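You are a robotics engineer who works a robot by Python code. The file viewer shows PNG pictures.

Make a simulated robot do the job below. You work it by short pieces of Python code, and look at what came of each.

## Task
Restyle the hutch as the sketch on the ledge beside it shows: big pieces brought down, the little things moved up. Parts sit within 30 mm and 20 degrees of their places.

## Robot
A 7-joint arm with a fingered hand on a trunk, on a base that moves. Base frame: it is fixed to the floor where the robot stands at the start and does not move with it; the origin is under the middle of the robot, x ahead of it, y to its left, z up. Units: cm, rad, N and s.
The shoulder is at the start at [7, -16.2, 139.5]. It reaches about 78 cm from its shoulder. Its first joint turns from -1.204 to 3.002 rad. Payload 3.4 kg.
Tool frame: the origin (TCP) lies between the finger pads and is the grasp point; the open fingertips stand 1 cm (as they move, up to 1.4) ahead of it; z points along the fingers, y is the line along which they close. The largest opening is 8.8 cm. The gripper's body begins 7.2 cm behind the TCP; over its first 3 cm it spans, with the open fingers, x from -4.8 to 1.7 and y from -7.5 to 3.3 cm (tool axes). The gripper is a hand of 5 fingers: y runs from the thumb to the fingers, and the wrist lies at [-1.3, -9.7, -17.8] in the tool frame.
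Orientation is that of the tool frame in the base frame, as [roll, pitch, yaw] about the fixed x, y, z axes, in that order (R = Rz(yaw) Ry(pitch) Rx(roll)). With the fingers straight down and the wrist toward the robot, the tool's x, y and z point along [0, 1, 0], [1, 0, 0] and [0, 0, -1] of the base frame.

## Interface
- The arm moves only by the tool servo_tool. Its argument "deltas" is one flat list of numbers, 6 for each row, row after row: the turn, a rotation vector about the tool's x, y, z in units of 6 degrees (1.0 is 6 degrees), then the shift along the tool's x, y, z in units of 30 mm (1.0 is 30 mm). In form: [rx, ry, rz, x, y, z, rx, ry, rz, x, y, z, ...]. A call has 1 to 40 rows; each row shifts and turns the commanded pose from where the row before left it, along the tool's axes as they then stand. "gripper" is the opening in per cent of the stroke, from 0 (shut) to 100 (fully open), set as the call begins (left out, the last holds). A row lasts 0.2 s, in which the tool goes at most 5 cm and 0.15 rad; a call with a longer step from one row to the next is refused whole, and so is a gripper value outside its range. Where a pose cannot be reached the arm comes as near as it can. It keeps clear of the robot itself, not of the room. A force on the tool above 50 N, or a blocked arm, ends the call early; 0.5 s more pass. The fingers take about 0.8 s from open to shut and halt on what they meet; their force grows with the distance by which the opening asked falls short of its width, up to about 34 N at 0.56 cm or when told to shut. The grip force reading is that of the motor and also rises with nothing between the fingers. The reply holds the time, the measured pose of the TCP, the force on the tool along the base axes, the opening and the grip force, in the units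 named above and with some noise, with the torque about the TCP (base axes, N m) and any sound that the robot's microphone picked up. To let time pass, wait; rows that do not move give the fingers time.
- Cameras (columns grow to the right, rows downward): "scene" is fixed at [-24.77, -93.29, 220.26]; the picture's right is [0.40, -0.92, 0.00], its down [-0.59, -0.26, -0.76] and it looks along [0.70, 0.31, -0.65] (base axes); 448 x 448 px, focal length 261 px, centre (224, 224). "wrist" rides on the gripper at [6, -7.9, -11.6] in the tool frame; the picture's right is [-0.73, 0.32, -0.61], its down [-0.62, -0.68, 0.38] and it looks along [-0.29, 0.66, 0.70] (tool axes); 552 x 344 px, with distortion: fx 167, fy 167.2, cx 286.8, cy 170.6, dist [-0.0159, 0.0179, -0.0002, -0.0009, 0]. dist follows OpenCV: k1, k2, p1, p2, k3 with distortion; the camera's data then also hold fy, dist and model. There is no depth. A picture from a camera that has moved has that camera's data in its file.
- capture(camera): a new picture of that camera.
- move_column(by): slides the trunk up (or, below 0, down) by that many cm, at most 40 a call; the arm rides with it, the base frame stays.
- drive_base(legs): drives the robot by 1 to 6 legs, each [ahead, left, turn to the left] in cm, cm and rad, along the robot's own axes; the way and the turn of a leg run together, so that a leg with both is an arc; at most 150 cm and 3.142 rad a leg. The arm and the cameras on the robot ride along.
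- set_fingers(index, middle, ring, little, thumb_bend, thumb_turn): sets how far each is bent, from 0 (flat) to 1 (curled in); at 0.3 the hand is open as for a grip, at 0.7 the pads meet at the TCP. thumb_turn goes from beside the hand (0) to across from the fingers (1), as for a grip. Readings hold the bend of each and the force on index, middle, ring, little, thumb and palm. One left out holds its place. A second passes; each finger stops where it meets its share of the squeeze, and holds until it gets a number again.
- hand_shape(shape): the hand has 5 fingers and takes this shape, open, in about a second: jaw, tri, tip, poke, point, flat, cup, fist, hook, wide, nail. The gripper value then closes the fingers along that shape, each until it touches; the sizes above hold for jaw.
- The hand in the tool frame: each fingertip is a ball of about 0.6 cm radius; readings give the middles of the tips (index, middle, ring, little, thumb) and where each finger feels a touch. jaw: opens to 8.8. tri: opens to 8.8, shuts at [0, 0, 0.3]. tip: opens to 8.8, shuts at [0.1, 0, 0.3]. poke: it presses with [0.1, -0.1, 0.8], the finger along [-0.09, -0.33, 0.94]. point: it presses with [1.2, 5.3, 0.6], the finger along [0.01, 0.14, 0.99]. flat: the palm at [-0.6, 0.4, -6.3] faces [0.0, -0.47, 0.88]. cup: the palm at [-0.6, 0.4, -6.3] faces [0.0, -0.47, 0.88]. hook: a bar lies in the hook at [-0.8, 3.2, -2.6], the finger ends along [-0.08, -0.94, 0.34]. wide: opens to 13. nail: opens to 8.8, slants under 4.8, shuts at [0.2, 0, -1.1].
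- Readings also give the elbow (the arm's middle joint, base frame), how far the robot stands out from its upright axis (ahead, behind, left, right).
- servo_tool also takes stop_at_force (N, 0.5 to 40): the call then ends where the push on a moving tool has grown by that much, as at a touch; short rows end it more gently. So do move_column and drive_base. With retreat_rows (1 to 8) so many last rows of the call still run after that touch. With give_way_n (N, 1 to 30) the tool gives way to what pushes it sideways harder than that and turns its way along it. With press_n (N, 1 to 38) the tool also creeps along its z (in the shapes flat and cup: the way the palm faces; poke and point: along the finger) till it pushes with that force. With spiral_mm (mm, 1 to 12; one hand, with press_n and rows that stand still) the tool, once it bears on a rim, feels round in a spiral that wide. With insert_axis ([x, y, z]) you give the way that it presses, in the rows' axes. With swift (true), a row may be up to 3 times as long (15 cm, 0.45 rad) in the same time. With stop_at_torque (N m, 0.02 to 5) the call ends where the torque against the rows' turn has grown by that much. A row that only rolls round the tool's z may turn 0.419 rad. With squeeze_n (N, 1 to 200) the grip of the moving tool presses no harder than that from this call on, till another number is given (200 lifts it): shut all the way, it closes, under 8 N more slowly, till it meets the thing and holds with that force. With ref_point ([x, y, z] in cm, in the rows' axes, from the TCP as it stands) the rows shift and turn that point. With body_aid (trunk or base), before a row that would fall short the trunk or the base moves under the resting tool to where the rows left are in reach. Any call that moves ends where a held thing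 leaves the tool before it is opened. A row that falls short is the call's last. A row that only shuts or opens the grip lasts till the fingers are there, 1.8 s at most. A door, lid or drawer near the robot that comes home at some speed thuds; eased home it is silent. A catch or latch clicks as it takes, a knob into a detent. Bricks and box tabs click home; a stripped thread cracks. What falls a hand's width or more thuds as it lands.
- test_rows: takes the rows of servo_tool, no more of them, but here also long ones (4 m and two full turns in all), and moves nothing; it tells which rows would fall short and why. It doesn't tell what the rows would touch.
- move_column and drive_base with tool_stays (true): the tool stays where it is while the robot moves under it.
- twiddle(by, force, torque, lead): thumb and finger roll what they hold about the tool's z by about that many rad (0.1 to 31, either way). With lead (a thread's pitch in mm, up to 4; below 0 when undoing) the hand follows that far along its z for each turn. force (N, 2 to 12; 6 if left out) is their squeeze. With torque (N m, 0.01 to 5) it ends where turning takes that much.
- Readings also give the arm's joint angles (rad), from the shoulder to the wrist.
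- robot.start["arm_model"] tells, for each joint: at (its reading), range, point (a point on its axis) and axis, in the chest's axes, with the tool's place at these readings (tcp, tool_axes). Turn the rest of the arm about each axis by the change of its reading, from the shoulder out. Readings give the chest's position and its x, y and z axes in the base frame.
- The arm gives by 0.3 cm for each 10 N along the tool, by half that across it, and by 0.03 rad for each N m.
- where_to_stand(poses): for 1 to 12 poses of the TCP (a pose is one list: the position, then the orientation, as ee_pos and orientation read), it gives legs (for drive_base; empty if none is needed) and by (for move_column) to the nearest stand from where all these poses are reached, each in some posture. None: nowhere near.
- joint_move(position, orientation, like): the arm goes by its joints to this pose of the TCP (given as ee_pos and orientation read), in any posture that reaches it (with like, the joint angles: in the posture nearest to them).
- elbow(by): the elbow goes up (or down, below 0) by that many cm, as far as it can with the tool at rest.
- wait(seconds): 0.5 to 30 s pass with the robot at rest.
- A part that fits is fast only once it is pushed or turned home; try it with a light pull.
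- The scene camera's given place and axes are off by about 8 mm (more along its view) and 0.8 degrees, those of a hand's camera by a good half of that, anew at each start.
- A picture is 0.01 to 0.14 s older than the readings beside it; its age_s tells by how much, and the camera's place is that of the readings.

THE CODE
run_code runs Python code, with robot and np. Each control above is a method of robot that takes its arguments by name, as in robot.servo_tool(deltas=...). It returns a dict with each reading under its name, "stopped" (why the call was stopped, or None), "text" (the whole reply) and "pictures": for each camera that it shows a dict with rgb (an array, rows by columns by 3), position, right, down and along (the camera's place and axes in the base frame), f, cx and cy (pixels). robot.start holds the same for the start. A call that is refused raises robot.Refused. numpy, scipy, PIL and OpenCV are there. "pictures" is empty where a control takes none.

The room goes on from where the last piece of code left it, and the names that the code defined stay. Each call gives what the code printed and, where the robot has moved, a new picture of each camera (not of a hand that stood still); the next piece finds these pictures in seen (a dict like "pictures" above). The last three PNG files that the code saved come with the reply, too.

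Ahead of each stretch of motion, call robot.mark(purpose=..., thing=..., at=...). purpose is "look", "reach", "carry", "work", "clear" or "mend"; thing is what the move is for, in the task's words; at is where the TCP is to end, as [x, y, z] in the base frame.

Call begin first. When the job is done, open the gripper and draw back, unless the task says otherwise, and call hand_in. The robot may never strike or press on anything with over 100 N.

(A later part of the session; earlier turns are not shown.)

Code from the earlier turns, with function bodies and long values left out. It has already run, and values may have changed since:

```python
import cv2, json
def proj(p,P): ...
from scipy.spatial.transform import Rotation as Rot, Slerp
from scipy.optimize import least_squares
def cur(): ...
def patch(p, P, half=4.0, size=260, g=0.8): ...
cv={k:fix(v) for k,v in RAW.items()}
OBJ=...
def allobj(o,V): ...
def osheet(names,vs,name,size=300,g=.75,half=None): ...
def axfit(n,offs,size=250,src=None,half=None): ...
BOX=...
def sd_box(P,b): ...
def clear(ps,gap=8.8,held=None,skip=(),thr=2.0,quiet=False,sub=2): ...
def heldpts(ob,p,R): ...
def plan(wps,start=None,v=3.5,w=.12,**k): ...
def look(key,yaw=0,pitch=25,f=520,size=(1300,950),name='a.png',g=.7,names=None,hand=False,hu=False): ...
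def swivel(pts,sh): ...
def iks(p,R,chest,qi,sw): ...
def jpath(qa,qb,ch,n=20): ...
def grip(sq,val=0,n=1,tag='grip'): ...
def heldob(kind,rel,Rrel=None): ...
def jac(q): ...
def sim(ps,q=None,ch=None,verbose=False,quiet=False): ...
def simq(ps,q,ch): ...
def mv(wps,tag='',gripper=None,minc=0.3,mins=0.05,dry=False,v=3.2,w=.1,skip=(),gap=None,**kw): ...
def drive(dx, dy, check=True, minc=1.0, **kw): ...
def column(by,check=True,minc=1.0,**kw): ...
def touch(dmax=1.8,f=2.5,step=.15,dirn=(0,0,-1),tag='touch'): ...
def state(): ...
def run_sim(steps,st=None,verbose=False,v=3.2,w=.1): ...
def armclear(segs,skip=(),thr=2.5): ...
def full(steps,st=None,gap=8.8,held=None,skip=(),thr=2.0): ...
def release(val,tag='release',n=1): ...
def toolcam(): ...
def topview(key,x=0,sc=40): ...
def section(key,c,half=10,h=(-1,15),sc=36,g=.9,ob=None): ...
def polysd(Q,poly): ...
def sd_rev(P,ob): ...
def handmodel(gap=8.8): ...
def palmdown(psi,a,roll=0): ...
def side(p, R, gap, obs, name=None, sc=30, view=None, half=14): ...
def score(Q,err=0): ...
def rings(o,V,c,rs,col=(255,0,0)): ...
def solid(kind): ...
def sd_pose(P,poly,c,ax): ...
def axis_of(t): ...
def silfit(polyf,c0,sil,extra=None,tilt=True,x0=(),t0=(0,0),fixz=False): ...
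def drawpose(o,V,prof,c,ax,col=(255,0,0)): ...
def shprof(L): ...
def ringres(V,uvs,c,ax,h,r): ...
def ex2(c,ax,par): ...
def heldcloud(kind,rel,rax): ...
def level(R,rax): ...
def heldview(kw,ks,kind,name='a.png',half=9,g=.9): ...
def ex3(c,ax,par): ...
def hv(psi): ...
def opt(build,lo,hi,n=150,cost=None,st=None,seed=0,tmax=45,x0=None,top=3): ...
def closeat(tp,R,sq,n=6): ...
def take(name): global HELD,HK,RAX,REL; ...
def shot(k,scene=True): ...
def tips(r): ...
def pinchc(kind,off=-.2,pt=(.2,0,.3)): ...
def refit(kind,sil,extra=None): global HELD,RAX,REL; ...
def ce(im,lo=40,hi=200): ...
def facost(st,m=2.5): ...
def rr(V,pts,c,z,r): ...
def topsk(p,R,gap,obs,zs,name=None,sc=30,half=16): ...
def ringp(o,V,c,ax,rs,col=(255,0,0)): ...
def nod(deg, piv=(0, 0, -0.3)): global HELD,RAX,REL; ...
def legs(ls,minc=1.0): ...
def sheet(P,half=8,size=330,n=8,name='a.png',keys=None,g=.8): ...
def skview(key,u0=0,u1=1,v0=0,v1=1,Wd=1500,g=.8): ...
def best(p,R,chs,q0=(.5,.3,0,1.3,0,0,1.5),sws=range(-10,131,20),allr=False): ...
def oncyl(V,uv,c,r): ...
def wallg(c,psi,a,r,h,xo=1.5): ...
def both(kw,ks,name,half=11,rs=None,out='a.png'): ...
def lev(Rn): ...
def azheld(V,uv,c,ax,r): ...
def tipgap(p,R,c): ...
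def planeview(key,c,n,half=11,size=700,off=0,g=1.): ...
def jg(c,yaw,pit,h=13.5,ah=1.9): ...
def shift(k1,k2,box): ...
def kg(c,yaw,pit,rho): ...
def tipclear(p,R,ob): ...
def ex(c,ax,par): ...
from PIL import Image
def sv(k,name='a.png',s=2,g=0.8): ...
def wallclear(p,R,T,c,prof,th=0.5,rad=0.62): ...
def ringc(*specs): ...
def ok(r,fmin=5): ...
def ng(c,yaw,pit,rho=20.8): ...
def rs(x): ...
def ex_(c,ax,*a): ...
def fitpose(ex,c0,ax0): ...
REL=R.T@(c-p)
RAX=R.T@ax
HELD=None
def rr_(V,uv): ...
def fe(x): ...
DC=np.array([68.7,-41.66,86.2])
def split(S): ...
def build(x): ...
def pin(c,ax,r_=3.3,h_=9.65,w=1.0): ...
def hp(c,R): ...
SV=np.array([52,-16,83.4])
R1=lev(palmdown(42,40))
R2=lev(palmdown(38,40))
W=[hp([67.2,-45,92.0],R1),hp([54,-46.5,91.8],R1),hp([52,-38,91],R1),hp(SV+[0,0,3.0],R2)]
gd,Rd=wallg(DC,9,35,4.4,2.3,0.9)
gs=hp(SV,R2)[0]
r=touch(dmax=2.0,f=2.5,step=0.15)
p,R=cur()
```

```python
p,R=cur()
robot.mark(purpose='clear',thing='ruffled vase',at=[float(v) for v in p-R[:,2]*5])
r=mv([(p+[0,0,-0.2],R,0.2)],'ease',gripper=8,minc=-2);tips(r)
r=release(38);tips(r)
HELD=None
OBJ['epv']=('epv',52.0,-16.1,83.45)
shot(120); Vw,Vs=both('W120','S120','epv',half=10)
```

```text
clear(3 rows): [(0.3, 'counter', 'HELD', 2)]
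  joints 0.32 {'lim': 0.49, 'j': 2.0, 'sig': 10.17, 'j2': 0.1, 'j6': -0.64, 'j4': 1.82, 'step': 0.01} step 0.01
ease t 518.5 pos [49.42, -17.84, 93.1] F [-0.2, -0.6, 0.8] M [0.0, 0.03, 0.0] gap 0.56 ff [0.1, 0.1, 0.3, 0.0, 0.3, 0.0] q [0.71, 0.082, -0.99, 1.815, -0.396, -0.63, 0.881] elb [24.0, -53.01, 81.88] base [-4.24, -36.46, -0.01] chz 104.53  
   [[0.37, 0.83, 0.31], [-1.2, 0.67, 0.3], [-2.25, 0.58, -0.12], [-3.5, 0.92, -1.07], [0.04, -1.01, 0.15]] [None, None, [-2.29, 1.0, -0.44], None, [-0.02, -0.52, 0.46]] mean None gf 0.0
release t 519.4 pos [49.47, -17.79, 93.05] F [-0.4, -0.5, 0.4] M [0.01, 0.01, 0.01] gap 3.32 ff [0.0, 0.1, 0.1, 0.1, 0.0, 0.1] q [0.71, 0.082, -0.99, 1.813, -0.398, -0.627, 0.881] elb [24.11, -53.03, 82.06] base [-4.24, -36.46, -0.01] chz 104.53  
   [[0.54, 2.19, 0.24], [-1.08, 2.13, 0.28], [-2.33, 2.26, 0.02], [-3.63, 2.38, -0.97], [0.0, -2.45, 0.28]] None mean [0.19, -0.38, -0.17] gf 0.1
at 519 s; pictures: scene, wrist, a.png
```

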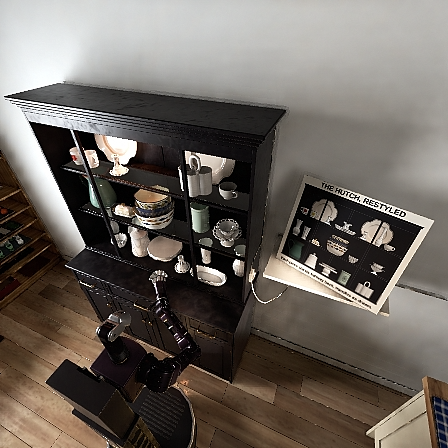

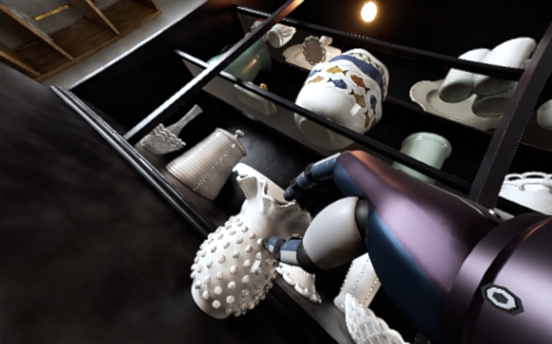

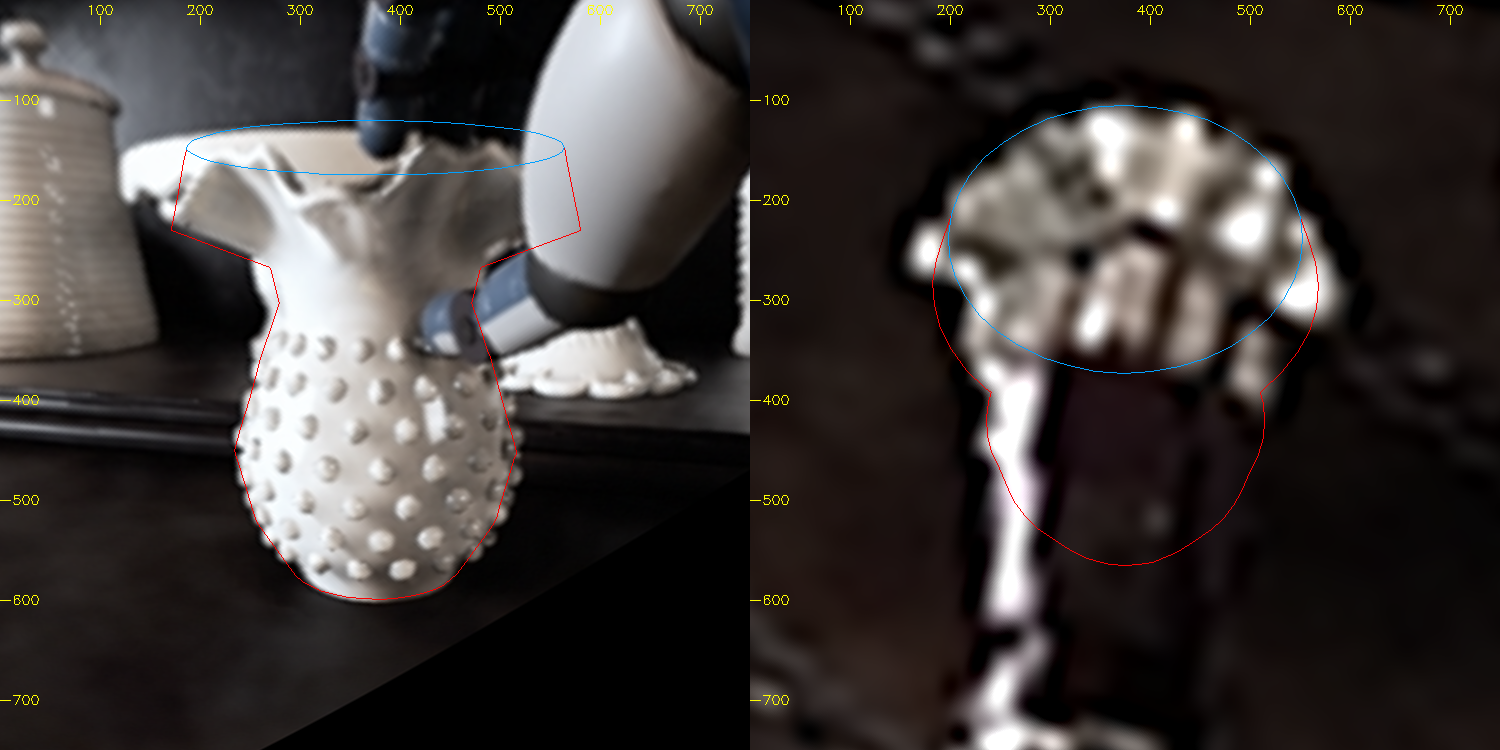

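```python
p0,R0=cur()
def dishcloud(rel,Rr):
    # points of the dish in tool frame: rel=base centre, Rr=dish axes in tool frame
    t=np.linspace(0,2*np.pi,48,endpoint=False);n=2.44
    ex=np.sign(np.cos(t))*np.abs(np.cos(t))**(2/n);ey=np.sign(np.sin(t))*np.abs(np.sin(t))**(2/n)
    P=np.vstack([np.c_[5.35*s*ex,12.45*s*ey,np.full_like(t,h)] for s,h in [(0.78,0),(0.9,2),(1,4.0)]])
    return rel+P@Rr.T
print(type(heldcloud('epv',REL,RAX)),np.shape(heldcloud('epv',REL,RAX)))
for a_ in (40,45):
    gd,Rd=wallg(DC,6,a_,4.65,2.0,0.9)
    W=[(p0-R0[:,2]*4.5+[0,0,0.3],R0,1.5),(np.array([47,-30,97.]),palmdown(25,55)),(gd+[-7,-2,7],Rd),(gd+[-1.0,0,3.4],Rd),(gd,Rd,1)]
    full([('arm',W)],gap=3.0,skip=('dish','epv'),thr=2.5)
im=side(gd,Rd,3.0,[('dishend',68.7,gd[1],86.2)],sc=30,half=12);Image.fromarray(np.asarray(im)).save('a.png')
```

```text
<class 'numpy.ndarray'> (360, 3)
 arm {'lim': 0.15, 'j': 6.0, 'sig': 10.07, 'j2': 0.45, 'j6': -0.63, 'j4': 1.6, 'step': 0.12} err 0 step 0.12 end [ 0.85  0.34 -0.76  1.6  -0.05 -0.95  0.81] sw 44
score 0.15 {'lim': 0.15, 'j': 6.0, 'sig': 10.07, 'j2': 0.45, 'j6': -0.63, 'j4': 1.6, 'step': 0.12}
clear(20 rows): [(-0.3, 'floor', 'thumb', 19), (2.2, 'counter', 'thumb', 19), (2.4, 'postR', 'fing', 15)]
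forearm: []
 arm {'lim': 0.22, 'j': 6.0, 'sig': 10.07, 'j2': 0.46, 'j6': -0.63, 'j4': 1.61, 'step': 0.12} err 0 step 0.12 end [ 0.81  0.34 -0.75  1.61 -0.17 -0.87  0.87] sw 43
score 0.21 {'lim': 0.22, 'j': 6.0, 'sig': 10.07, 'j2': 0.46, 'j6': -0.63, 'j4': 1.61, 'step': 0.12}
clear(20 rows): [(-0.4, 'floor', 'thumb', 19), (2.1, 'counter', 'thumb', 19), (2.4, 'postR', 'fing', 16)]
forearm: []
at 519 s; pictures: a.png
```

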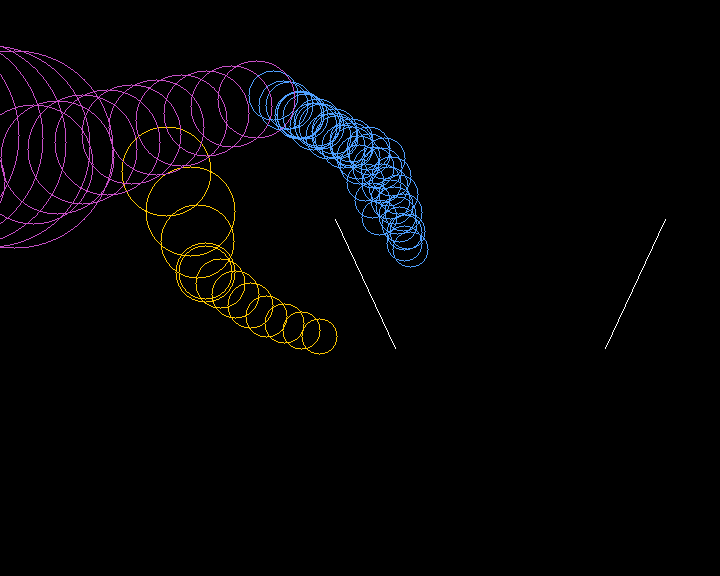

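```python
gd,Rd=wallg(DC,5,44,4.7,2.5,0.9)
r=mv([(p0-R0[:,2]*4.5+[0,0,0.3],R0,1.5)],'back',skip=('epv',))
robot.mark(purpose='reach',thing='oval dish',at=[float(v) for v in gd])
r=mv([(np.array([48,-30,96.5]),palmdown(25,55)),(gd+[-7,-2,6.5],Rd),(gd+[-2.2,-0.2,3.4],Rd,2)],'pre',gripper=33)
shot(121)
def drawdish(V,c,yaw=0,Rr=None,img=None):
    Rr=Rot.from_euler('z',yaw,degrees=True).as_matrix() if Rr is None else Rr
    t=np.linspace(0,2*np.pi,80);n=2.44
    ex=np.sign(np.cos(t))*np.abs(np.cos(t))**(2/n);ey=np.sign(np.sin(t))*np.abs(np.sin(t))**(2/n)
    a=np.ascontiguousarray(V['rgb']).astype(np.uint8).copy()
    for (sx,sy,h),col in zip(DSH,[(255,0,0),(0,160,255)]):
        P=np.array(c)+np.c_[sx*ex,sy*ey,np.full_like(t,h)]@Rr.T
        uv=np.array([proj(V,q)[:2] for q in P]);cv2.polylines(a,[np.round(uv).astype(np.int32)],True,col,1)
    for t_ in range(0,a.shape[0],100):
        cv2.line(a,(t_,0),(t_,10),(255,255,0),1);cv2.line(a,(0,t_),(10,t_),(255,255,0),1)
    return a
DSH=[(4.0,10.0,0),(5.3,12.4,3.85)]
def dishview(kw,ks,c,yaw=0,Rr=None,half=15):
    Vs_=[patch(cv[k],np.array(c)+[0,0,2],half=half,size=750) for k in (kw,ks)]
    Image.fromarray(np.hstack([drawdish(V,c,yaw,Rr) for V in Vs_])).save('a.png');return Vs_
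Vw,Vs=dishview('W121','S121',DC,1.7)
```

```text
clear(5 rows): []
  joints 0.26 {'lim': 0.48, 'j': 4.0, 'sig': 10.07, 'j2': 0.17, 'j6': -0.63, 'j4': 1.81, 'step': 0.07} step 0.07
back t 520.8 pos [46.12, -20.32, 95.35] F [-0.1, -0.6, -0.8] M [-0.03, 0.0, 0.02] gap 3.32 ff [0.0, 0.0, 0.0, 0.0, 0.0, 0.1] q [0.71, 0.155, -0.997, 2.025, -0.321, -0.775, 0.829] elb [23.99, -55.44, 82.27] base [-4.24, -36.46, -0.01] chz 104.53  
clear(13 rows): []
  joints 0.2 {'lim': 0.2, 'j': 6.0, 'sig': 11.07, 'j2': 0.44, 'j6': -0.78, 'j4': 1.76, 'step': 0.1} step 0.1
pre t 524.0 pos [61.65, -41.42, 92.12] F [0.5, -0.5, 0.3] M [-0.03, 0.03, 0.02] gap 2.66 ff [0.1, 0.1, 0.0, 0.1, 0.0, 0.0] q [0.867, 0.358, -0.768, 1.749, -0.086, -1.049, 0.834] elb [26.62, -62.0, 86.85] base [-4.24, -36.46, -0.01] chz 104.65
at 524 s; pictures: scene, wrist, a.png
```

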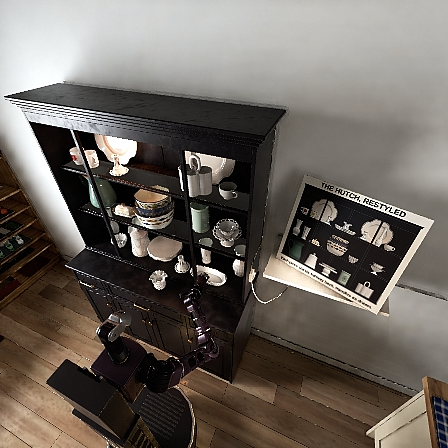

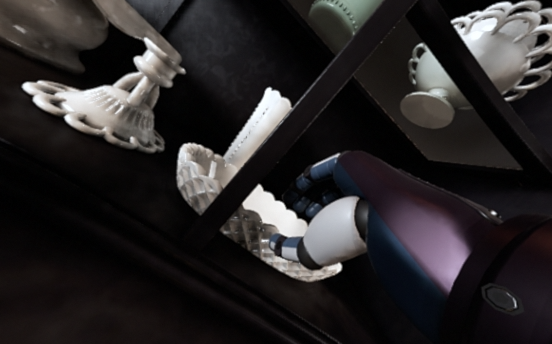

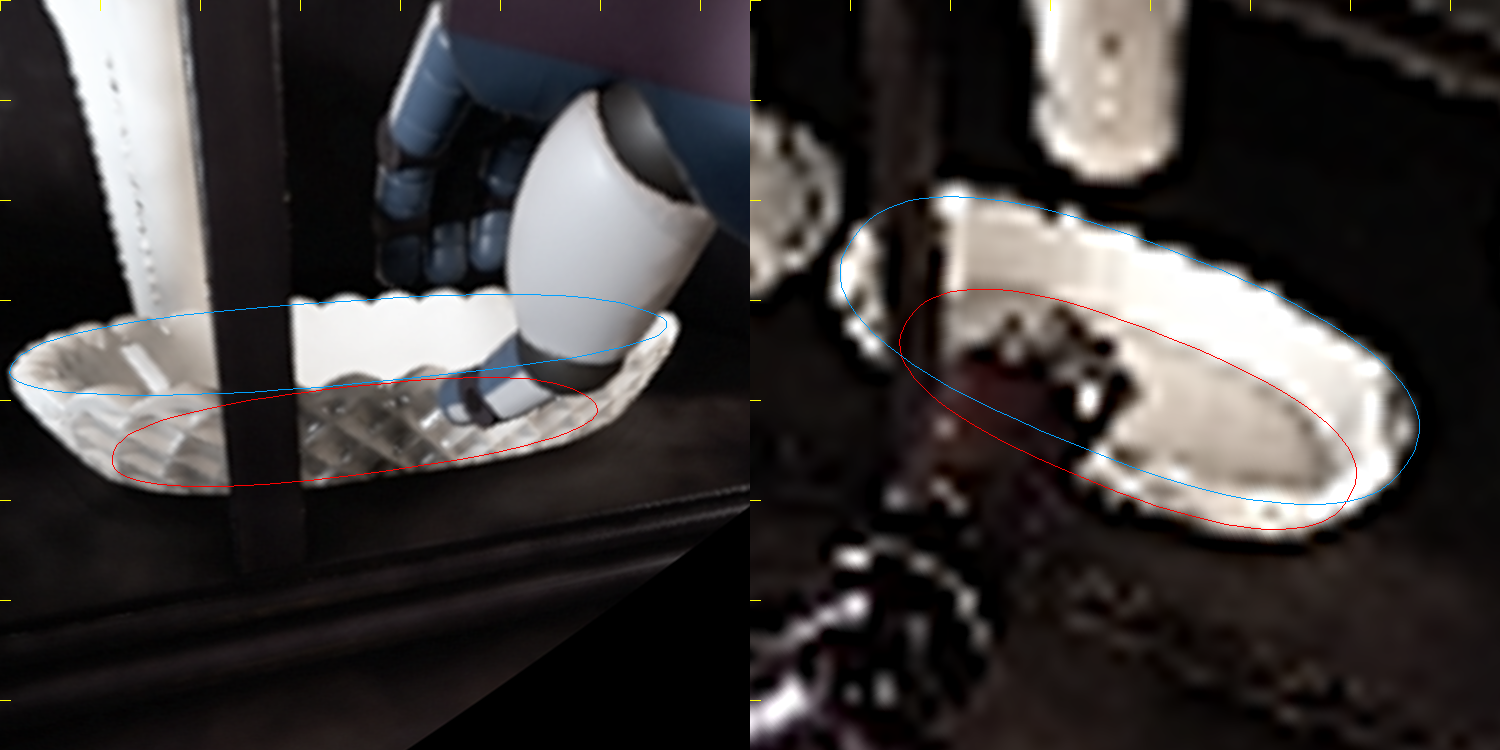

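```python
DC=np.array([68.7,-41.8,86.2])
gd,Rd=wallg(DC,3,44,4.75,2.55,0.3)
r=mv([(gd+[-0.5,0,1.3],Rd,1.3),(gd,Rd,0.8)],'astride',skip=('dish',),minc=-0.3,gap=2.7);tips(r)
if r['stopped'] is None and max(r['finger forces'])<3:
    r=closeat(gd+[0.05,0,-0.6],Rd,30,n=7)
    r=grip(30,n=2)
shot(122); Vw,Vs=dishview('W122','S122',DC,1.7)
```

```text
clear(6 rows): [(0.3, 'floor', 'thumb', 5)]
  joints 0.29 {'lim': 0.36, 'j': 6.0, 'sig': 12.5, 'j2': 0.37, 'j6': -0.95, 'j4': 1.62, 'step': 0.04} step 0.04
astride t 526.0 pos [64.03, -41.51, 88.92] F [0.3, -0.2, 0.7] M [-0.03, -0.02, 0.02] gap 2.66 ff [0.1, 0.1, 0.0, 0.1, 0.1, 0.1] q [0.841, 0.3, -0.764, 1.595, -0.187, -0.955, 0.885] elb [26.57, -60.38, 86.1] base [-4.24, -36.46, -0.01] chz 104.65  
   [[0.57, 1.97, 0.39], [-0.98, 2.05, 0.3], [-2.36, 2.07, 0.01], [-3.65, 2.42, -0.94], [-0.08, -2.07, 0.32]] None mean None gf 0.0
close t 527.9 pos [64.21, -42.01, 87.94] F [-0.2, -0.9, 0.7] M [-0.04, 0.13, 0.01] gap 0.04 ff [14.3, 5.8, 2.9, 0.0, 23.2, 0.1] q [0.82, 0.305, -0.764, 1.588, -0.209, -0.929, 0.895] elb [26.2, -60.23, 85.64] base [-4.24, -36.46, -0.01] chz 104.64  
   [[0.5, 0.18, 0.3], [-1.1, 0.15, 0.09], [-2.32, 0.02, -0.13], [-3.51, 0.63, -1.02], [0.18, -1.01, 0.09]] [[0.52, -0.08, 0.2], [-1.04, -0.22, -0.06], [-2.26, -0.37, -0.23], None, [-0.01, -0.74, 0.18]] [0.57, 0.0, 0.66] 30.1
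grip t 528.4 pos [64.22, -42.01, 87.95] F [1.3, 0.2, 0.4] M [-0.04, 0.16, 0.04] gap 0.03 ff [14.3, 6.0, 2.6, 0.0, 23.2, 0.1] q [0.82, 0.305, -0.764, 1.588, -0.209, -0.929, 0.895] elb [26.05, -60.38, 85.97] base [-4.24, -36.46, -0.01] chz 104.65  
  gf 29.7 tips [[0.5, 0.18, 0.3], [-1.1, 0.15, 0.09], [-2.27, -0.05, 0.01], [-3.51, 0.63, -1.02], [0.18, -1.01, 0.09]] [('touch', [[0.47, -0.13, 0.22], [-0.88, -0.24, 0.04], [-2.11, -0.3, -0.17], None, [-0.01, -0.73, 0.15]])]
at 528 s; pictures: scene, wrist, a.png
```

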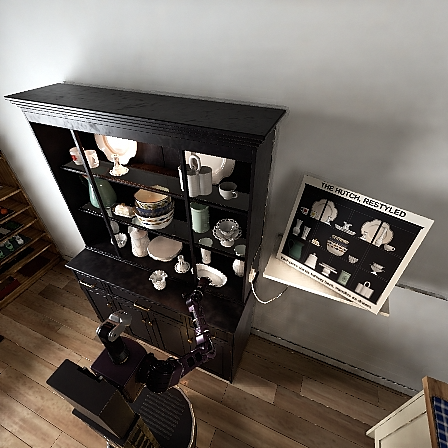

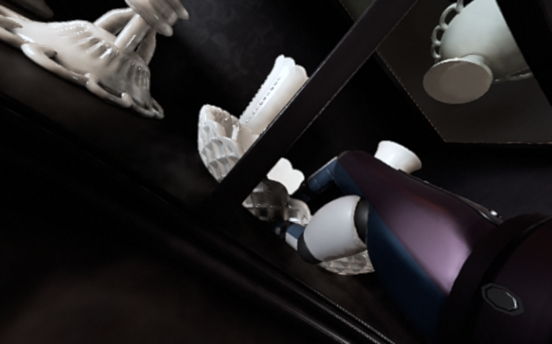

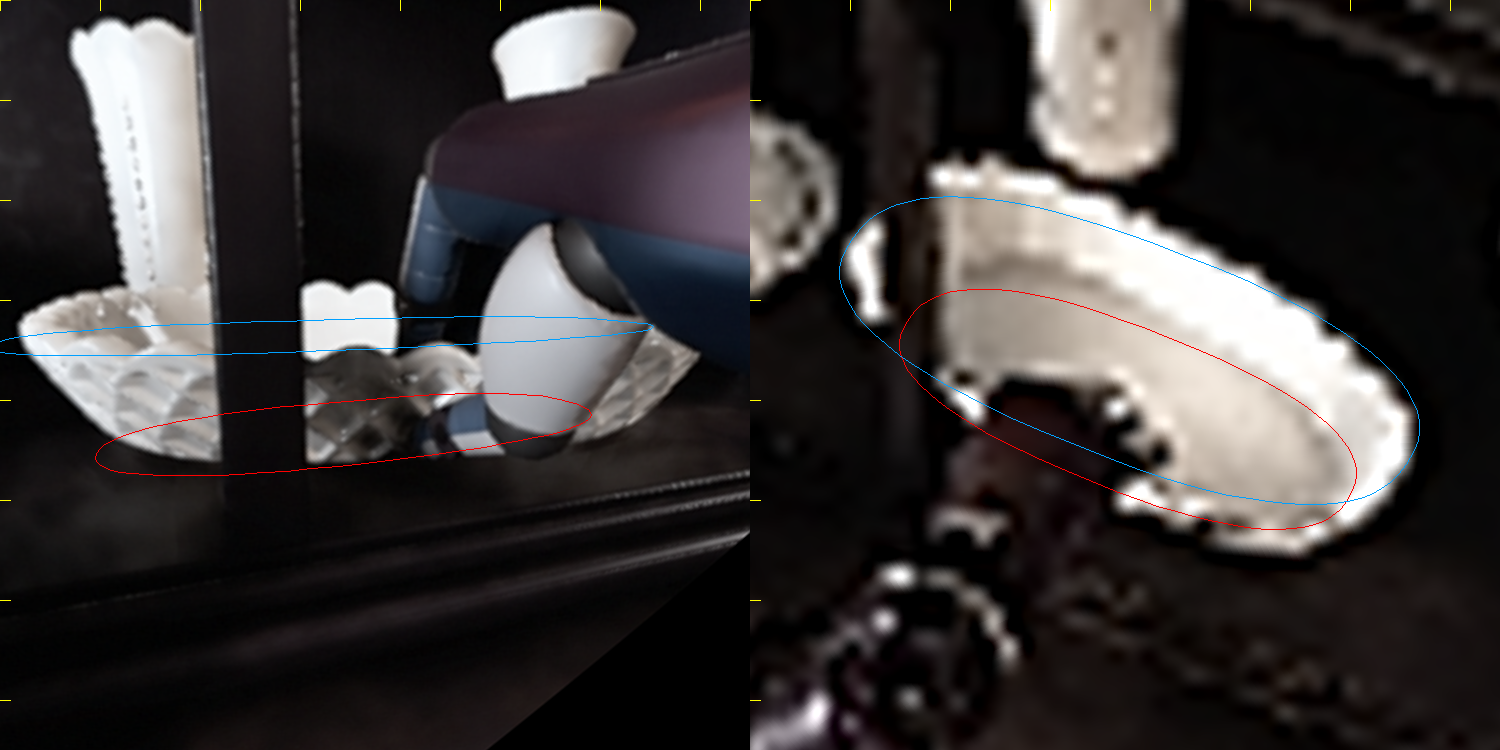

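```python
p,R=cur()
robot.mark(purpose='carry',thing='oval dish',at=[69,-6.5,149.7])
del BOX['dish']
r=mv([(p+[0,-0.3,2.0],R,0.5)],'lift',minc=-2,gap=0.1);tips(r)
shot(123); Vw,Vs=dishview('W123','S123',DC+[0,-0.5,2],-6)
```

```text
clear(6 rows): [(0.4, 'floor', 'thumb', 0)]
  joints 0.31 {'lim': 0.44, 'j': 6.0, 'sig': 12.29, 'j2': 0.33, 'j6': -0.93, 'j4': 1.59, 'step': 0.02} step 0.02
lift t 529.9 pos [63.95, -42.25, 89.98] F [0.5, -0.3, -4.7] M [0.01, 0.16, 0.01] gap 0.1 ff [15.7, 6.2, 1.7, 0.0, 25.1, 0.0] q [0.853, 0.316, -0.752, 1.62, -0.161, -0.972, 0.862] elb [26.48, -60.29, 86.38] base [-4.24, -36.46, -0.01] chz 104.57  
   [[0.52, 0.21, 0.34], [-0.91, -0.01, 0.12], [-2.3, -0.01, -0.07], [-3.51, 0.63, -1.02], [0.18, -1.01, 0.09]] [[0.45, -0.01, 0.18], [-0.78, -0.16, -0.04], [-2.2, -0.42, -0.21], None, [0.03, -0.71, 0.18]] mean None gf 29.9
at 530 s; pictures: scene, wrist, a.png
```

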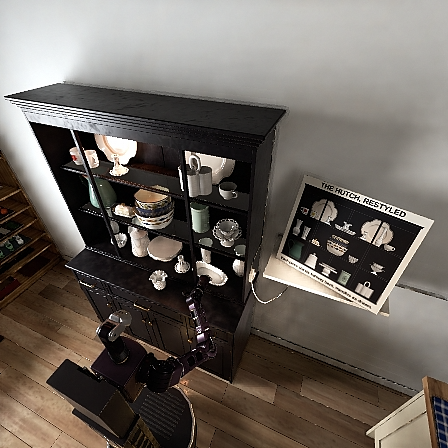

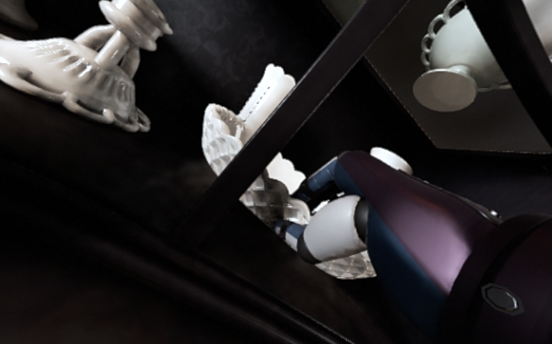

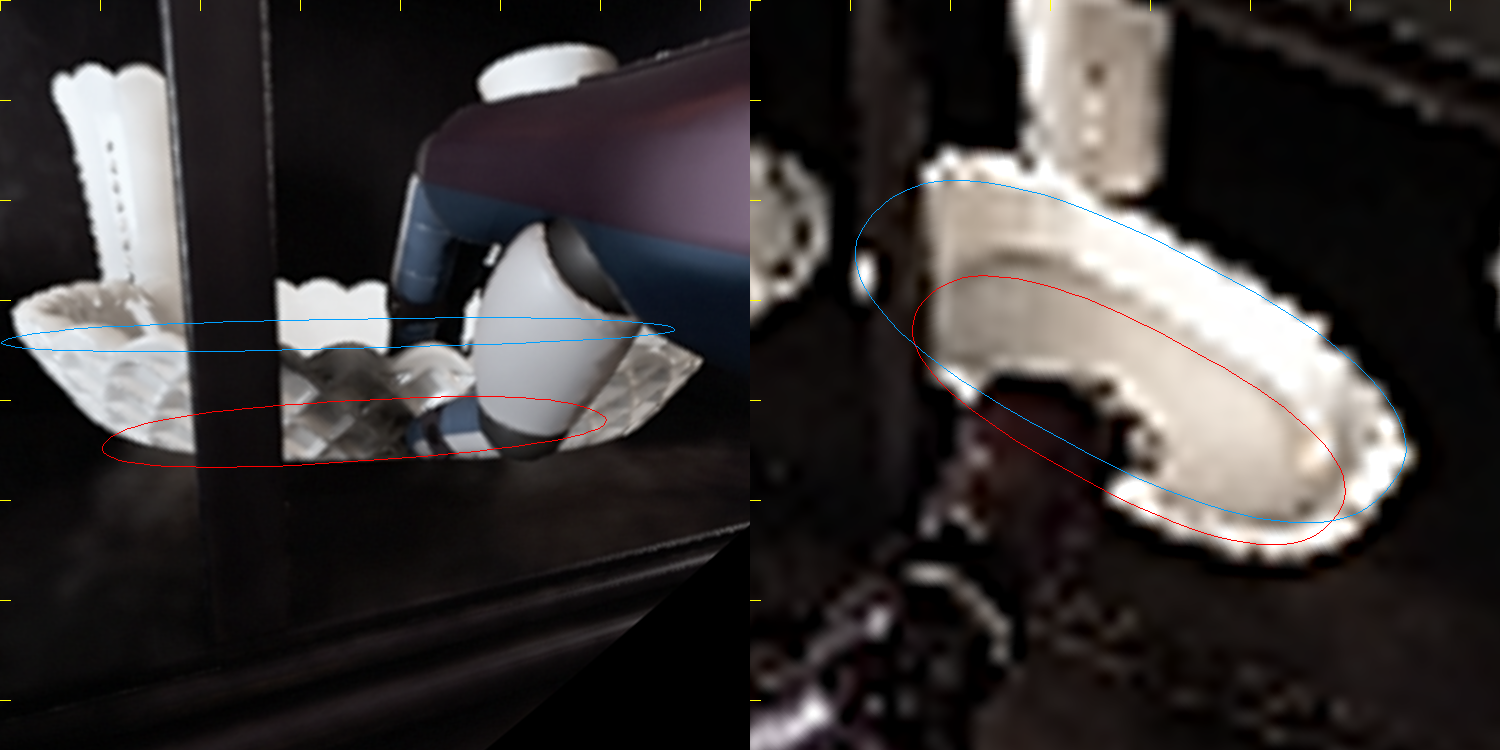

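```python
def fitdish(obs,c0,e0,pinch=True):
    p,R=cur()
    t=np.linspace(0,2*np.pi,1500);n=2.44
    ex=np.sign(np.cos(t))*np.abs(np.cos(t))**(2/n);ey=np.sign(np.sin(t))*np.abs(np.sin(t))**(2/n)
    rays=[(np.array(V['position']),rr_(V,uv),k,w) for V,uvs,k,w in obs for uv in uvs]
    def f(x):
        Rr=Rot.from_euler('xyz',x[3:6],degrees=True).as_matrix()
        P=[x[:3]+np.c_[sx*ex,sy*ey,np.full_like(t,h)]@Rr.T for sx,sy,h in DSH]
        out=[w*np.linalg.norm(np.cross(P[k]-o,d),axis=1).min() for o,d,k,w in rays]
        if pinch:
            l=Rr.T@(p-x[:3]); out+=[0.5*(l[0]+4.5),0.5*(l[1]+0.1),0.5*(l[2]-1.8)]
        return out
    s=least_squares(f,list(c0)+list(e0),jac='3-point',diff_step=None,x_scale=[1,1,1,5,5,5]);print(s.x,np.sqrt(np.mean(s.fun**2)).round(2))
    return s.x[:3],Rot.from_euler('xyz',s.x[3:6],degrees=True).as_matrix()
DSH=[(4.1,9.8,0),(5.35,12.45,3.9)]
obs=[(Vw,[(12,314),(60,288),(130,283),(320,285),(375,286),(70,338),(160,342),(350,350),(435,349),(702,358)],1,1.0),
     (Vw,[(130,440),(190,455),(300,460),(390,459),(600,443)],0,0.6),
     (Vs,[(200,152),(280,158),(430,215),(540,295),(620,370),(665,450),(630,530),(540,562),(440,540),(105,275)],1,0.5)]
c,Rr=fitdish(obs,DC+[0,-0.5,2],[3,-6,-8])
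p,R=cur(); DREL=R.T@(c-p); DR=R.T@Rr; HELD=dishcloud(DREL,DR); HK='dish'
Vw,Vs=dishview('W123','S123',c,Rr=Rr)
def dpose(c,yaw=0):
    Rt=Rot.from_euler('z',yaw,degrees=True).as_matrix()@DR.T; return (np.array(c,float)-Rt@DREL,Rt)
print(dpose([73.6,-6.5,147.75]))
```

```text
[ 68.78 -42.73  88.84   3.34 -10.09  -9.18] 0.17
(array([ 69.03,  -6.68, 149.74]), array([[-0.2 ,  0.82,  0.54],
       [ 0.98,  0.18,  0.09],
       [-0.02,  0.55, -0.83]]))
at 530 s; pictures: a.png
```

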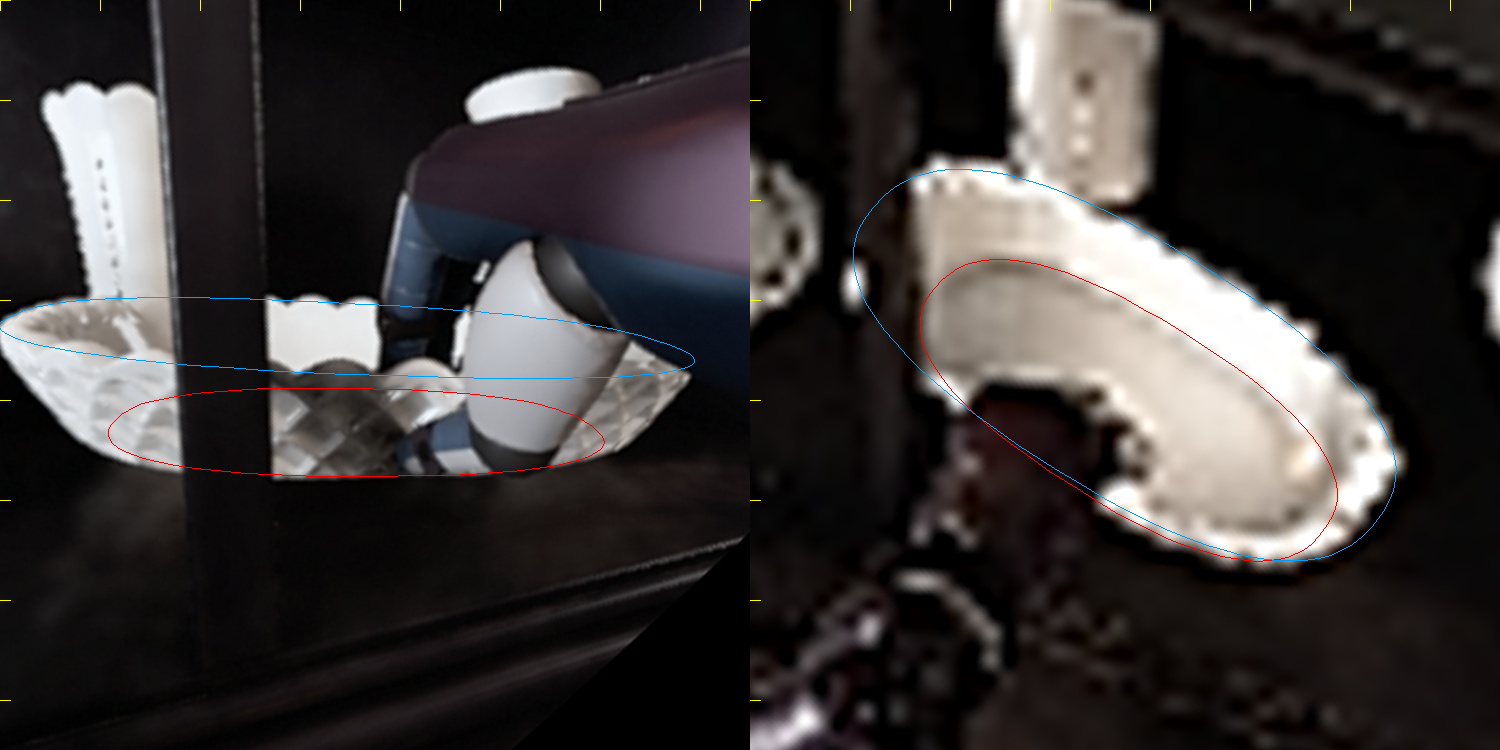

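```python
p0,R0=cur()
TD=np.array([73.4,-6.3,147.75])
g2,R2=dpose(TD)
def build(x):
    ox,bx,by,el,yw=x
    o=np.array([ox,-51.3,91.5])
    S=[('arm',[(p0+[-0.6,-8.9,0.3],R0),(np.array([55,-51.3,90.6]),R0),(o,R0)]),('base',(0,0,40)),('base',(bx,by,0)),('elbow',el),
       ('arm',[(np.array([o[0]+bx+2,g2[1]-1,150.5]),R2),(np.array([57,g2[1]-0.3,g2[2]+1.8]),R2),(g2+[0,0,1.3],R2),(g2,R2,1)])]
    return S
res=opt(build,[46,-3,36,0,0],[48,4,58,30,1],n=100,tmax=60)
```

```text
0.121 [48.  -0.7 58.   5.4  0.7] 0.12 {'lim': 0.12, 'j': 4.0, 'sig': 5.92, 'j2': 1.27, 'j6': -0.91, 'j4': 0.89, 'step': 0.2} [ 1.57  0.63 -0.82  0.9   1.14 -0.91 -0.12]
0.121 [48.  -1.2 56.   2.5  0.5] 0.12 {'lim': 0.12, 'j': 4.0, 'sig': 6.18, 'j2': 1.16, 'j6': -0.91, 'j4': 0.9, 'step': 0.2} [ 1.54  0.57 -0.71  0.91  1.02 -0.95 -0.1 ]
0.121 [48.  -1.1 53.9  7.1  0.7] 0.12 {'lim': 0.12, 'j': 4.0, 'sig': 6.29, 'j2': 1.21, 'j6': -0.88, 'j4': 0.96, 'step': 0.19} [ 1.59  0.61 -0.93  0.96  1.1  -0.88  0.04]
100 tries
at 530 s; pictures: none, as the robot has not moved
```

```python
def build(x):
    ox,bx,by,el=x
    o=np.array([ox,-51.3,92.5])
    S=[('arm',[(p0+[-0.5,-8.9,0.3],R0,2),(np.array([55,-51.2,90.6]),R0,2),(o,R0)]),('base',(0,0,40)),('base',(bx,by,0))]+([('elbow',el)] if el else [])+[
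       ('arm',[(np.array([52,g2[1]-0.5,150.8]),R2),(np.array([57,g2[1]-0.3,g2[2]+1.8]),R2),(g2+[0,0,1.3],R2),(g2,R2,1)])]
    return S
for x in ([47.5,-1.5,50,0],[47.5,-1.5,50,10]):
    full(build(x),gap=0.1,held=HELD,thr=2.5)
```

```text
arm {'lim': 0.1, 'j': 4.0, 'sig': 10.42, 'j2': 0.79, 'j6': -0.89, 'j4': 1.62, 'step': 0.13} err 0 step 0.13 end [ 0.53  0.79 -0.57  2.42 -0.01 -1.27  0.93] sw 54
 arm {'lim': 0.03, 'j': 6.0, 'sig': 7.29, 'j2': 0.87, 'j6': -1.01, 'j4': 1.0, 'step': 0.19} err 0 step 0.19 end [ 1.49  0.46 -0.63  1.    0.82 -1.01  0.04] sw 40
score 0.03 {'lim': 0.03, 'j': 6.0, 'sig': 7.29, 'j2': 0.87, 'j6': -0.89, 'j4': 1.0, 'step': 0.19}
clear(13 rows): [(1.5, 'floor', 'HELD', 0), (1.5, 'postR', 'HELD', 0), (1.8, 'sideR', 'HELD', 7.5), (2.3, 'floor', 'thumb', 0)]
clear(15 rows): []
clear(18 rows): []
clear(15 rows): [(-0.2, 'top', 'HELD', 14), (0.6, 'top', 'thumb', 14)]
forearm: []
 arm {'lim': 0.1, 'j': 4.0, 'sig': 10.42, 'j2': 0.79, 'j6': -0.89, 'j4': 1.62, 'step': 0.13} err 0 step 0.13 end [ 0.53  0.79 -0.57  2.42 -0.01 -1.27  0.93] sw 54
 elbow [ 1.04  1.05 -1.22  2.42 -0.06 -1.29  1.4 ] sw 81
 arm {'lim': 0.1, 'j': 4.0, 'sig': 6.26, 'j2': 1.12, 'j6': -0.82, 'j4': 1.0, 'step': 0.19} err 0 step 0.19 end [ 1.66  0.58 -1.12  1.    1.11 -0.82  0.21] sw 66
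score 0.1 {'lim': 0.1, 'j': 4.0, 'sig': 6.26, 'j2': 1.12, 'j6': -0.82, 'j4': 1.0, 'step': 0.19}
clear(13 rows): [(1.5, 'floor', 'HELD', 0), (1.5, 'postR', 'HELD', 0), (1.8, 'sideR', 'HELD', 7.5), (2.3, 'floor', 'thumb', 0)]
clear(15 rows): []
clear(18 rows): []
clear(15 rows): [(-0.2, 'top', 'HELD', 14), (0.6, 'top', 'thumb', 14)]
forearm: []
at 530 s; pictures: none, as the robot has not moved
```

```python
def slerpR(Ra,Rb,t): return Slerp([0,1],Rot.from_matrix([Ra,Rb]))(t).as_matrix()
def build(x):
    ox,bx,by=x
    o=np.array([ox,-51.3,92.5])
    Rm_=dpose(TD)[1]; Rk=Rot.from_euler('z',9,degrees=True).as_matrix()@R0
    S=[('arm',[(p0+[-0.5,-8.9,0.3],R0,2),(np.array([55,-51.2,90.6]),R0,2),(o,R0)]),('base',(0,0,40)),('base',(bx,by,0)),
       ('arm',[(np.array([53,g2[1]-0.3,151.0]),Rk),(np.array([58,g2[1]-0.2,152.0]),slerpR(Rk,R2,0.2)),(g2+[0,0,1.3],R2),(g2,R2,1)])]
    return S
for x in ([47.5,-1.5,50],[47.5,-2.5,54]):
    full(build(x),gap=0.1,held=HELD,thr=2.5)
```

```text
arm {'lim': 0.1, 'j': 4.0, 'sig': 10.42, 'j2': 0.79, 'j6': -0.89, 'j4': 1.62, 'step': 0.13} err 0 step 0.13 end [ 0.53  0.79 -0.57  2.42 -0.01 -1.27  0.93] sw 54
 arm {'lim': 0.1, 'j': 4.0, 'sig': 7.22, 'j2': 0.89, 'j6': -1.0, 'j4': 1.0, 'step': 0.22} err 0 step 0.22 end [ 1.5   0.47 -0.67  1.    0.85 -1.    0.06] sw 42
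score 0.1 {'lim': 0.1, 'j': 4.0, 'sig': 7.22, 'j2': 0.89, 'j6': -0.89, 'j4': 1.0, 'step': 0.22}
clear(13 rows): [(1.5, 'floor', 'HELD', 0), (1.5, 'postR', 'HELD', 0), (1.8, 'sideR', 'HELD', 7.5), (2.3, 'floor', 'thumb', 0)]
clear(15 rows): []
clear(18 rows): []
clear(15 rows): [(-0.2, 'top', 'HELD', 14), (0.6, 'top', 'thumb', 14)]
forearm: []
 arm {'lim': 0.1, 'j': 4.0, 'sig': 10.42, 'j2': 0.79, 'j6': -0.89, 'j4': 1.62, 'step': 0.13} err 0 step 0.13 end [ 0.53  0.79 -0.57  2.42 -0.01 -1.27  0.93] sw 54
 arm {'lim': 0.1, 'j': 4.0, 'sig': 5.66, 'j2': 0.97, 'j6': -0.94, 'j4': 0.82, 'step': 0.24} err 0 step 0.24 end [ 1.55  0.49 -0.67  0.83  0.96 -0.94 -0.11] sw 41
score 0.09 {'lim': 0.1, 'j': 4.0, 'sig': 5.66, 'j2': 0.97, 'j6': -0.89, 'j4': 0.82, 'step': 0.24}
clear(13 rows): [(1.5, 'floor', 'HELD', 0), (1.5, 'postR', 'HELD', 0), (1.8, 'sideR', 'HELD', 7.5), (2.3, 'floor', 'thumb', 0)]
clear(15 rows): []
clear(20 rows): []
clear(16 rows): [(-0.2, 'top', 'HELD', 15), (0.6, 'top', 'thumb', 15)]
forearm: []
at 530 s; pictures: none, as the robot has not moved
```

```python
S=build([47.8,-1.0,49])
r=mv([(np.array([63.2,-50.9,90.3]),R0,1.8)],'aside',gap=0.1);tips(r)
p,R=cur();c=p+R@DREL
shot(124); Vw,Vs=dishview('W124','S124',c,Rr=R@DR,half=18)
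look('S124',yaw=8,pitch=38,f=900,name='b.png',size=(1000,800),names=['bulb','flared']);
```

```text
clear(7 rows): []
  joints 0.29 {'lim': 0.44, 'j': 6.0, 'sig': 12.02, 'j2': 0.56, 'j6': -0.88, 'j4': 1.62, 'step': 0.04} step 0.04
aside t 531.8 pos [63.23, -50.8, 90.6] F [0.7, -0.7, -3.0] M [0.04, 0.18, -0.03] gap 0.04 ff [14.5, 6.8, 1.6, 0.0, 24.5, 0.0] q [0.819, 0.545, -0.695, 1.703, 0.007, -0.874, 0.833] elb [23.76, -67.37, 87.4] base [-4.24, -36.46, -0.01] chz 104.57  
   [[0.38, 0.32, 0.38], [-1.02, 0.07, 0.08], [-2.3, -0.01, -0.07], [-3.51, 0.63, -1.02], [0.18, -1.01, 0.09]] [[0.5, -0.09, 0.14], [-0.92, -0.24, 0.0], [-2.23, -0.45, -0.2], None, [-0.01, -0.67, 0.17]] mean None gf 30.0
at 532 s; pictures: scene, wrist, a.png, b.png
```

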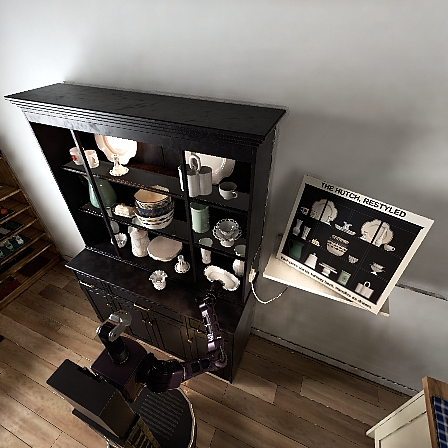

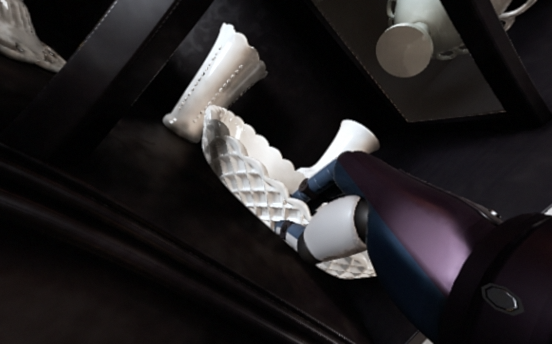

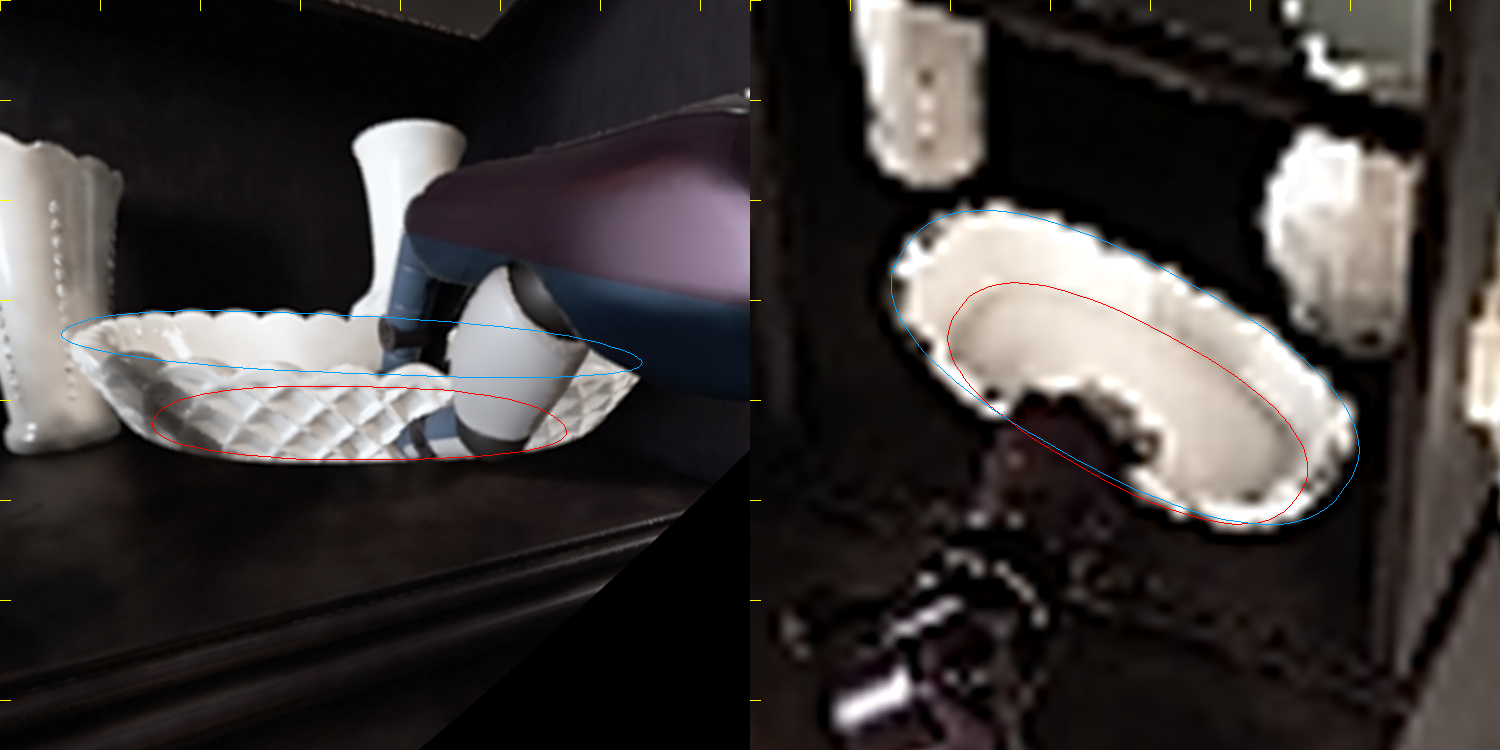

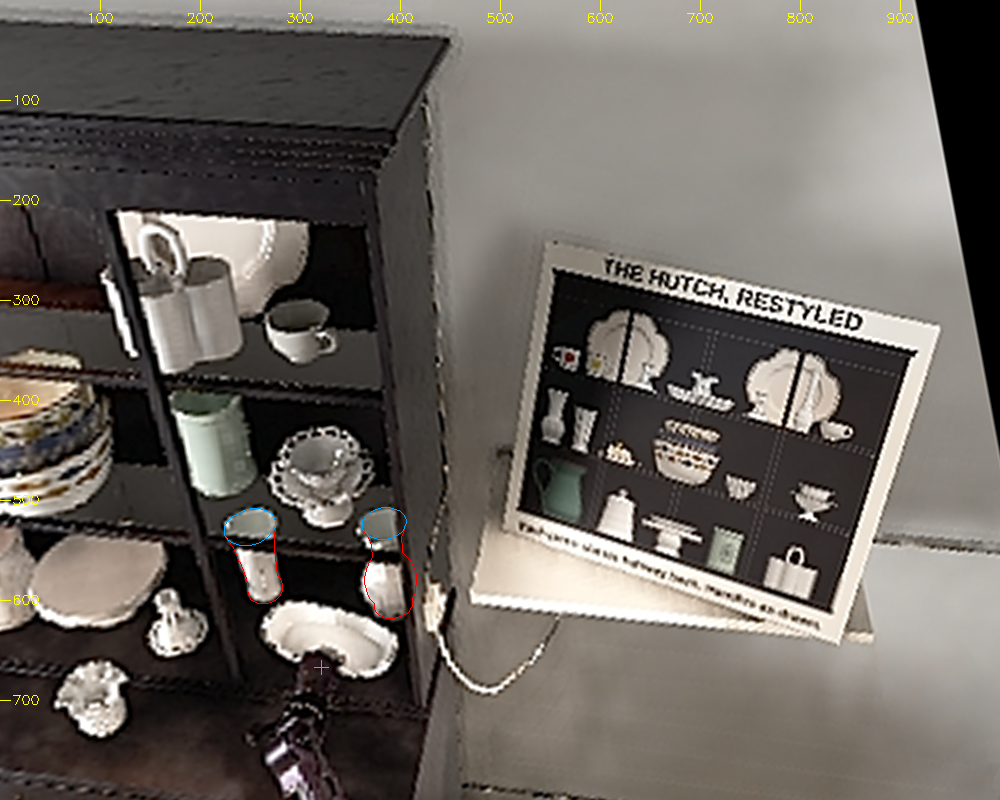

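```python
r=mv(S[0][1][1:],'out',gap=0.1,v=2.2)
if ok(r):
    r=column(40)
    if ok(r):
        r=legs([(-1.0,49)])
tips(r)
p,R=cur();c=p+R@DREL
shot(125); Vw,Vs=dishview('W125','S125',c,Rr=R@DR,half=16)
```

```text
clear(10 rows): []
  joints 0.11 {'lim': 0.11, 'j': 4.0, 'sig': 10.55, 'j2': 0.79, 'j6': -0.87, 'j4': 1.7, 'step': 0.09} step 0.09
out t 534.2 pos [47.9, -51.48, 92.2] F [-0.2, -0.3, -4.6] M [0.01, 0.12, 0.03] gap 0.03 ff [14.5, 8.6, 1.8, 0.0, 26.4, 0.0] q [0.557, 0.782, -0.607, 2.389, -0.021, -1.257, 0.939] elb [16.87, -73.43, 86.32] base [-4.24, -36.46, -0.01] chz 104.62  
clear(22 rows): []
column t 539.5 pos [48.0, -51.55, 132.32] F [-0.4, -0.3, -4.3] M [0.0, 0.16, -0.01] gap 0.11 ff [13.9, 9.9, 1.6, 0.1, 27.1, 0.0] q [0.557, 0.782, -0.606, 2.388, -0.019, -1.255, 0.937] elb [16.79, -73.44, 126.41] base [-4.24, -36.46, -0.01] chz 144.56  
clear(26 rows): [(2.5, 'postR', 'HELD', 5)]
drive t 542.9 pos [46.89, -2.11, 132.42] F [0.1, -0.2, -4.0] M [0.0, 0.17, -0.02] gap 0.11 ff [13.3, 10.3, 2.6, 0.1, 27.8, 0.0] q [0.56, 0.778, -0.607, 2.388, -0.021, -1.257, 0.935] elb [15.95, -24.26, 125.85] base [-5.08, 12.12, -0.006] chz 144.57  
   [[0.7, 0.28, 0.33], [-0.82, 0.1, 0.1], [-2.35, 0.0, 0.07], [-3.46, 0.53, -1.06], [0.01, -0.9, 0.12]] [[0.74, 0.04, 0.2], [-0.76, -0.29, -0.01], [-2.27, -0.23, -0.13], None, [-0.07, -0.66, 0.18]] mean None gf 29.9
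at 543 s; pictures: scene, wrist, a.png
```

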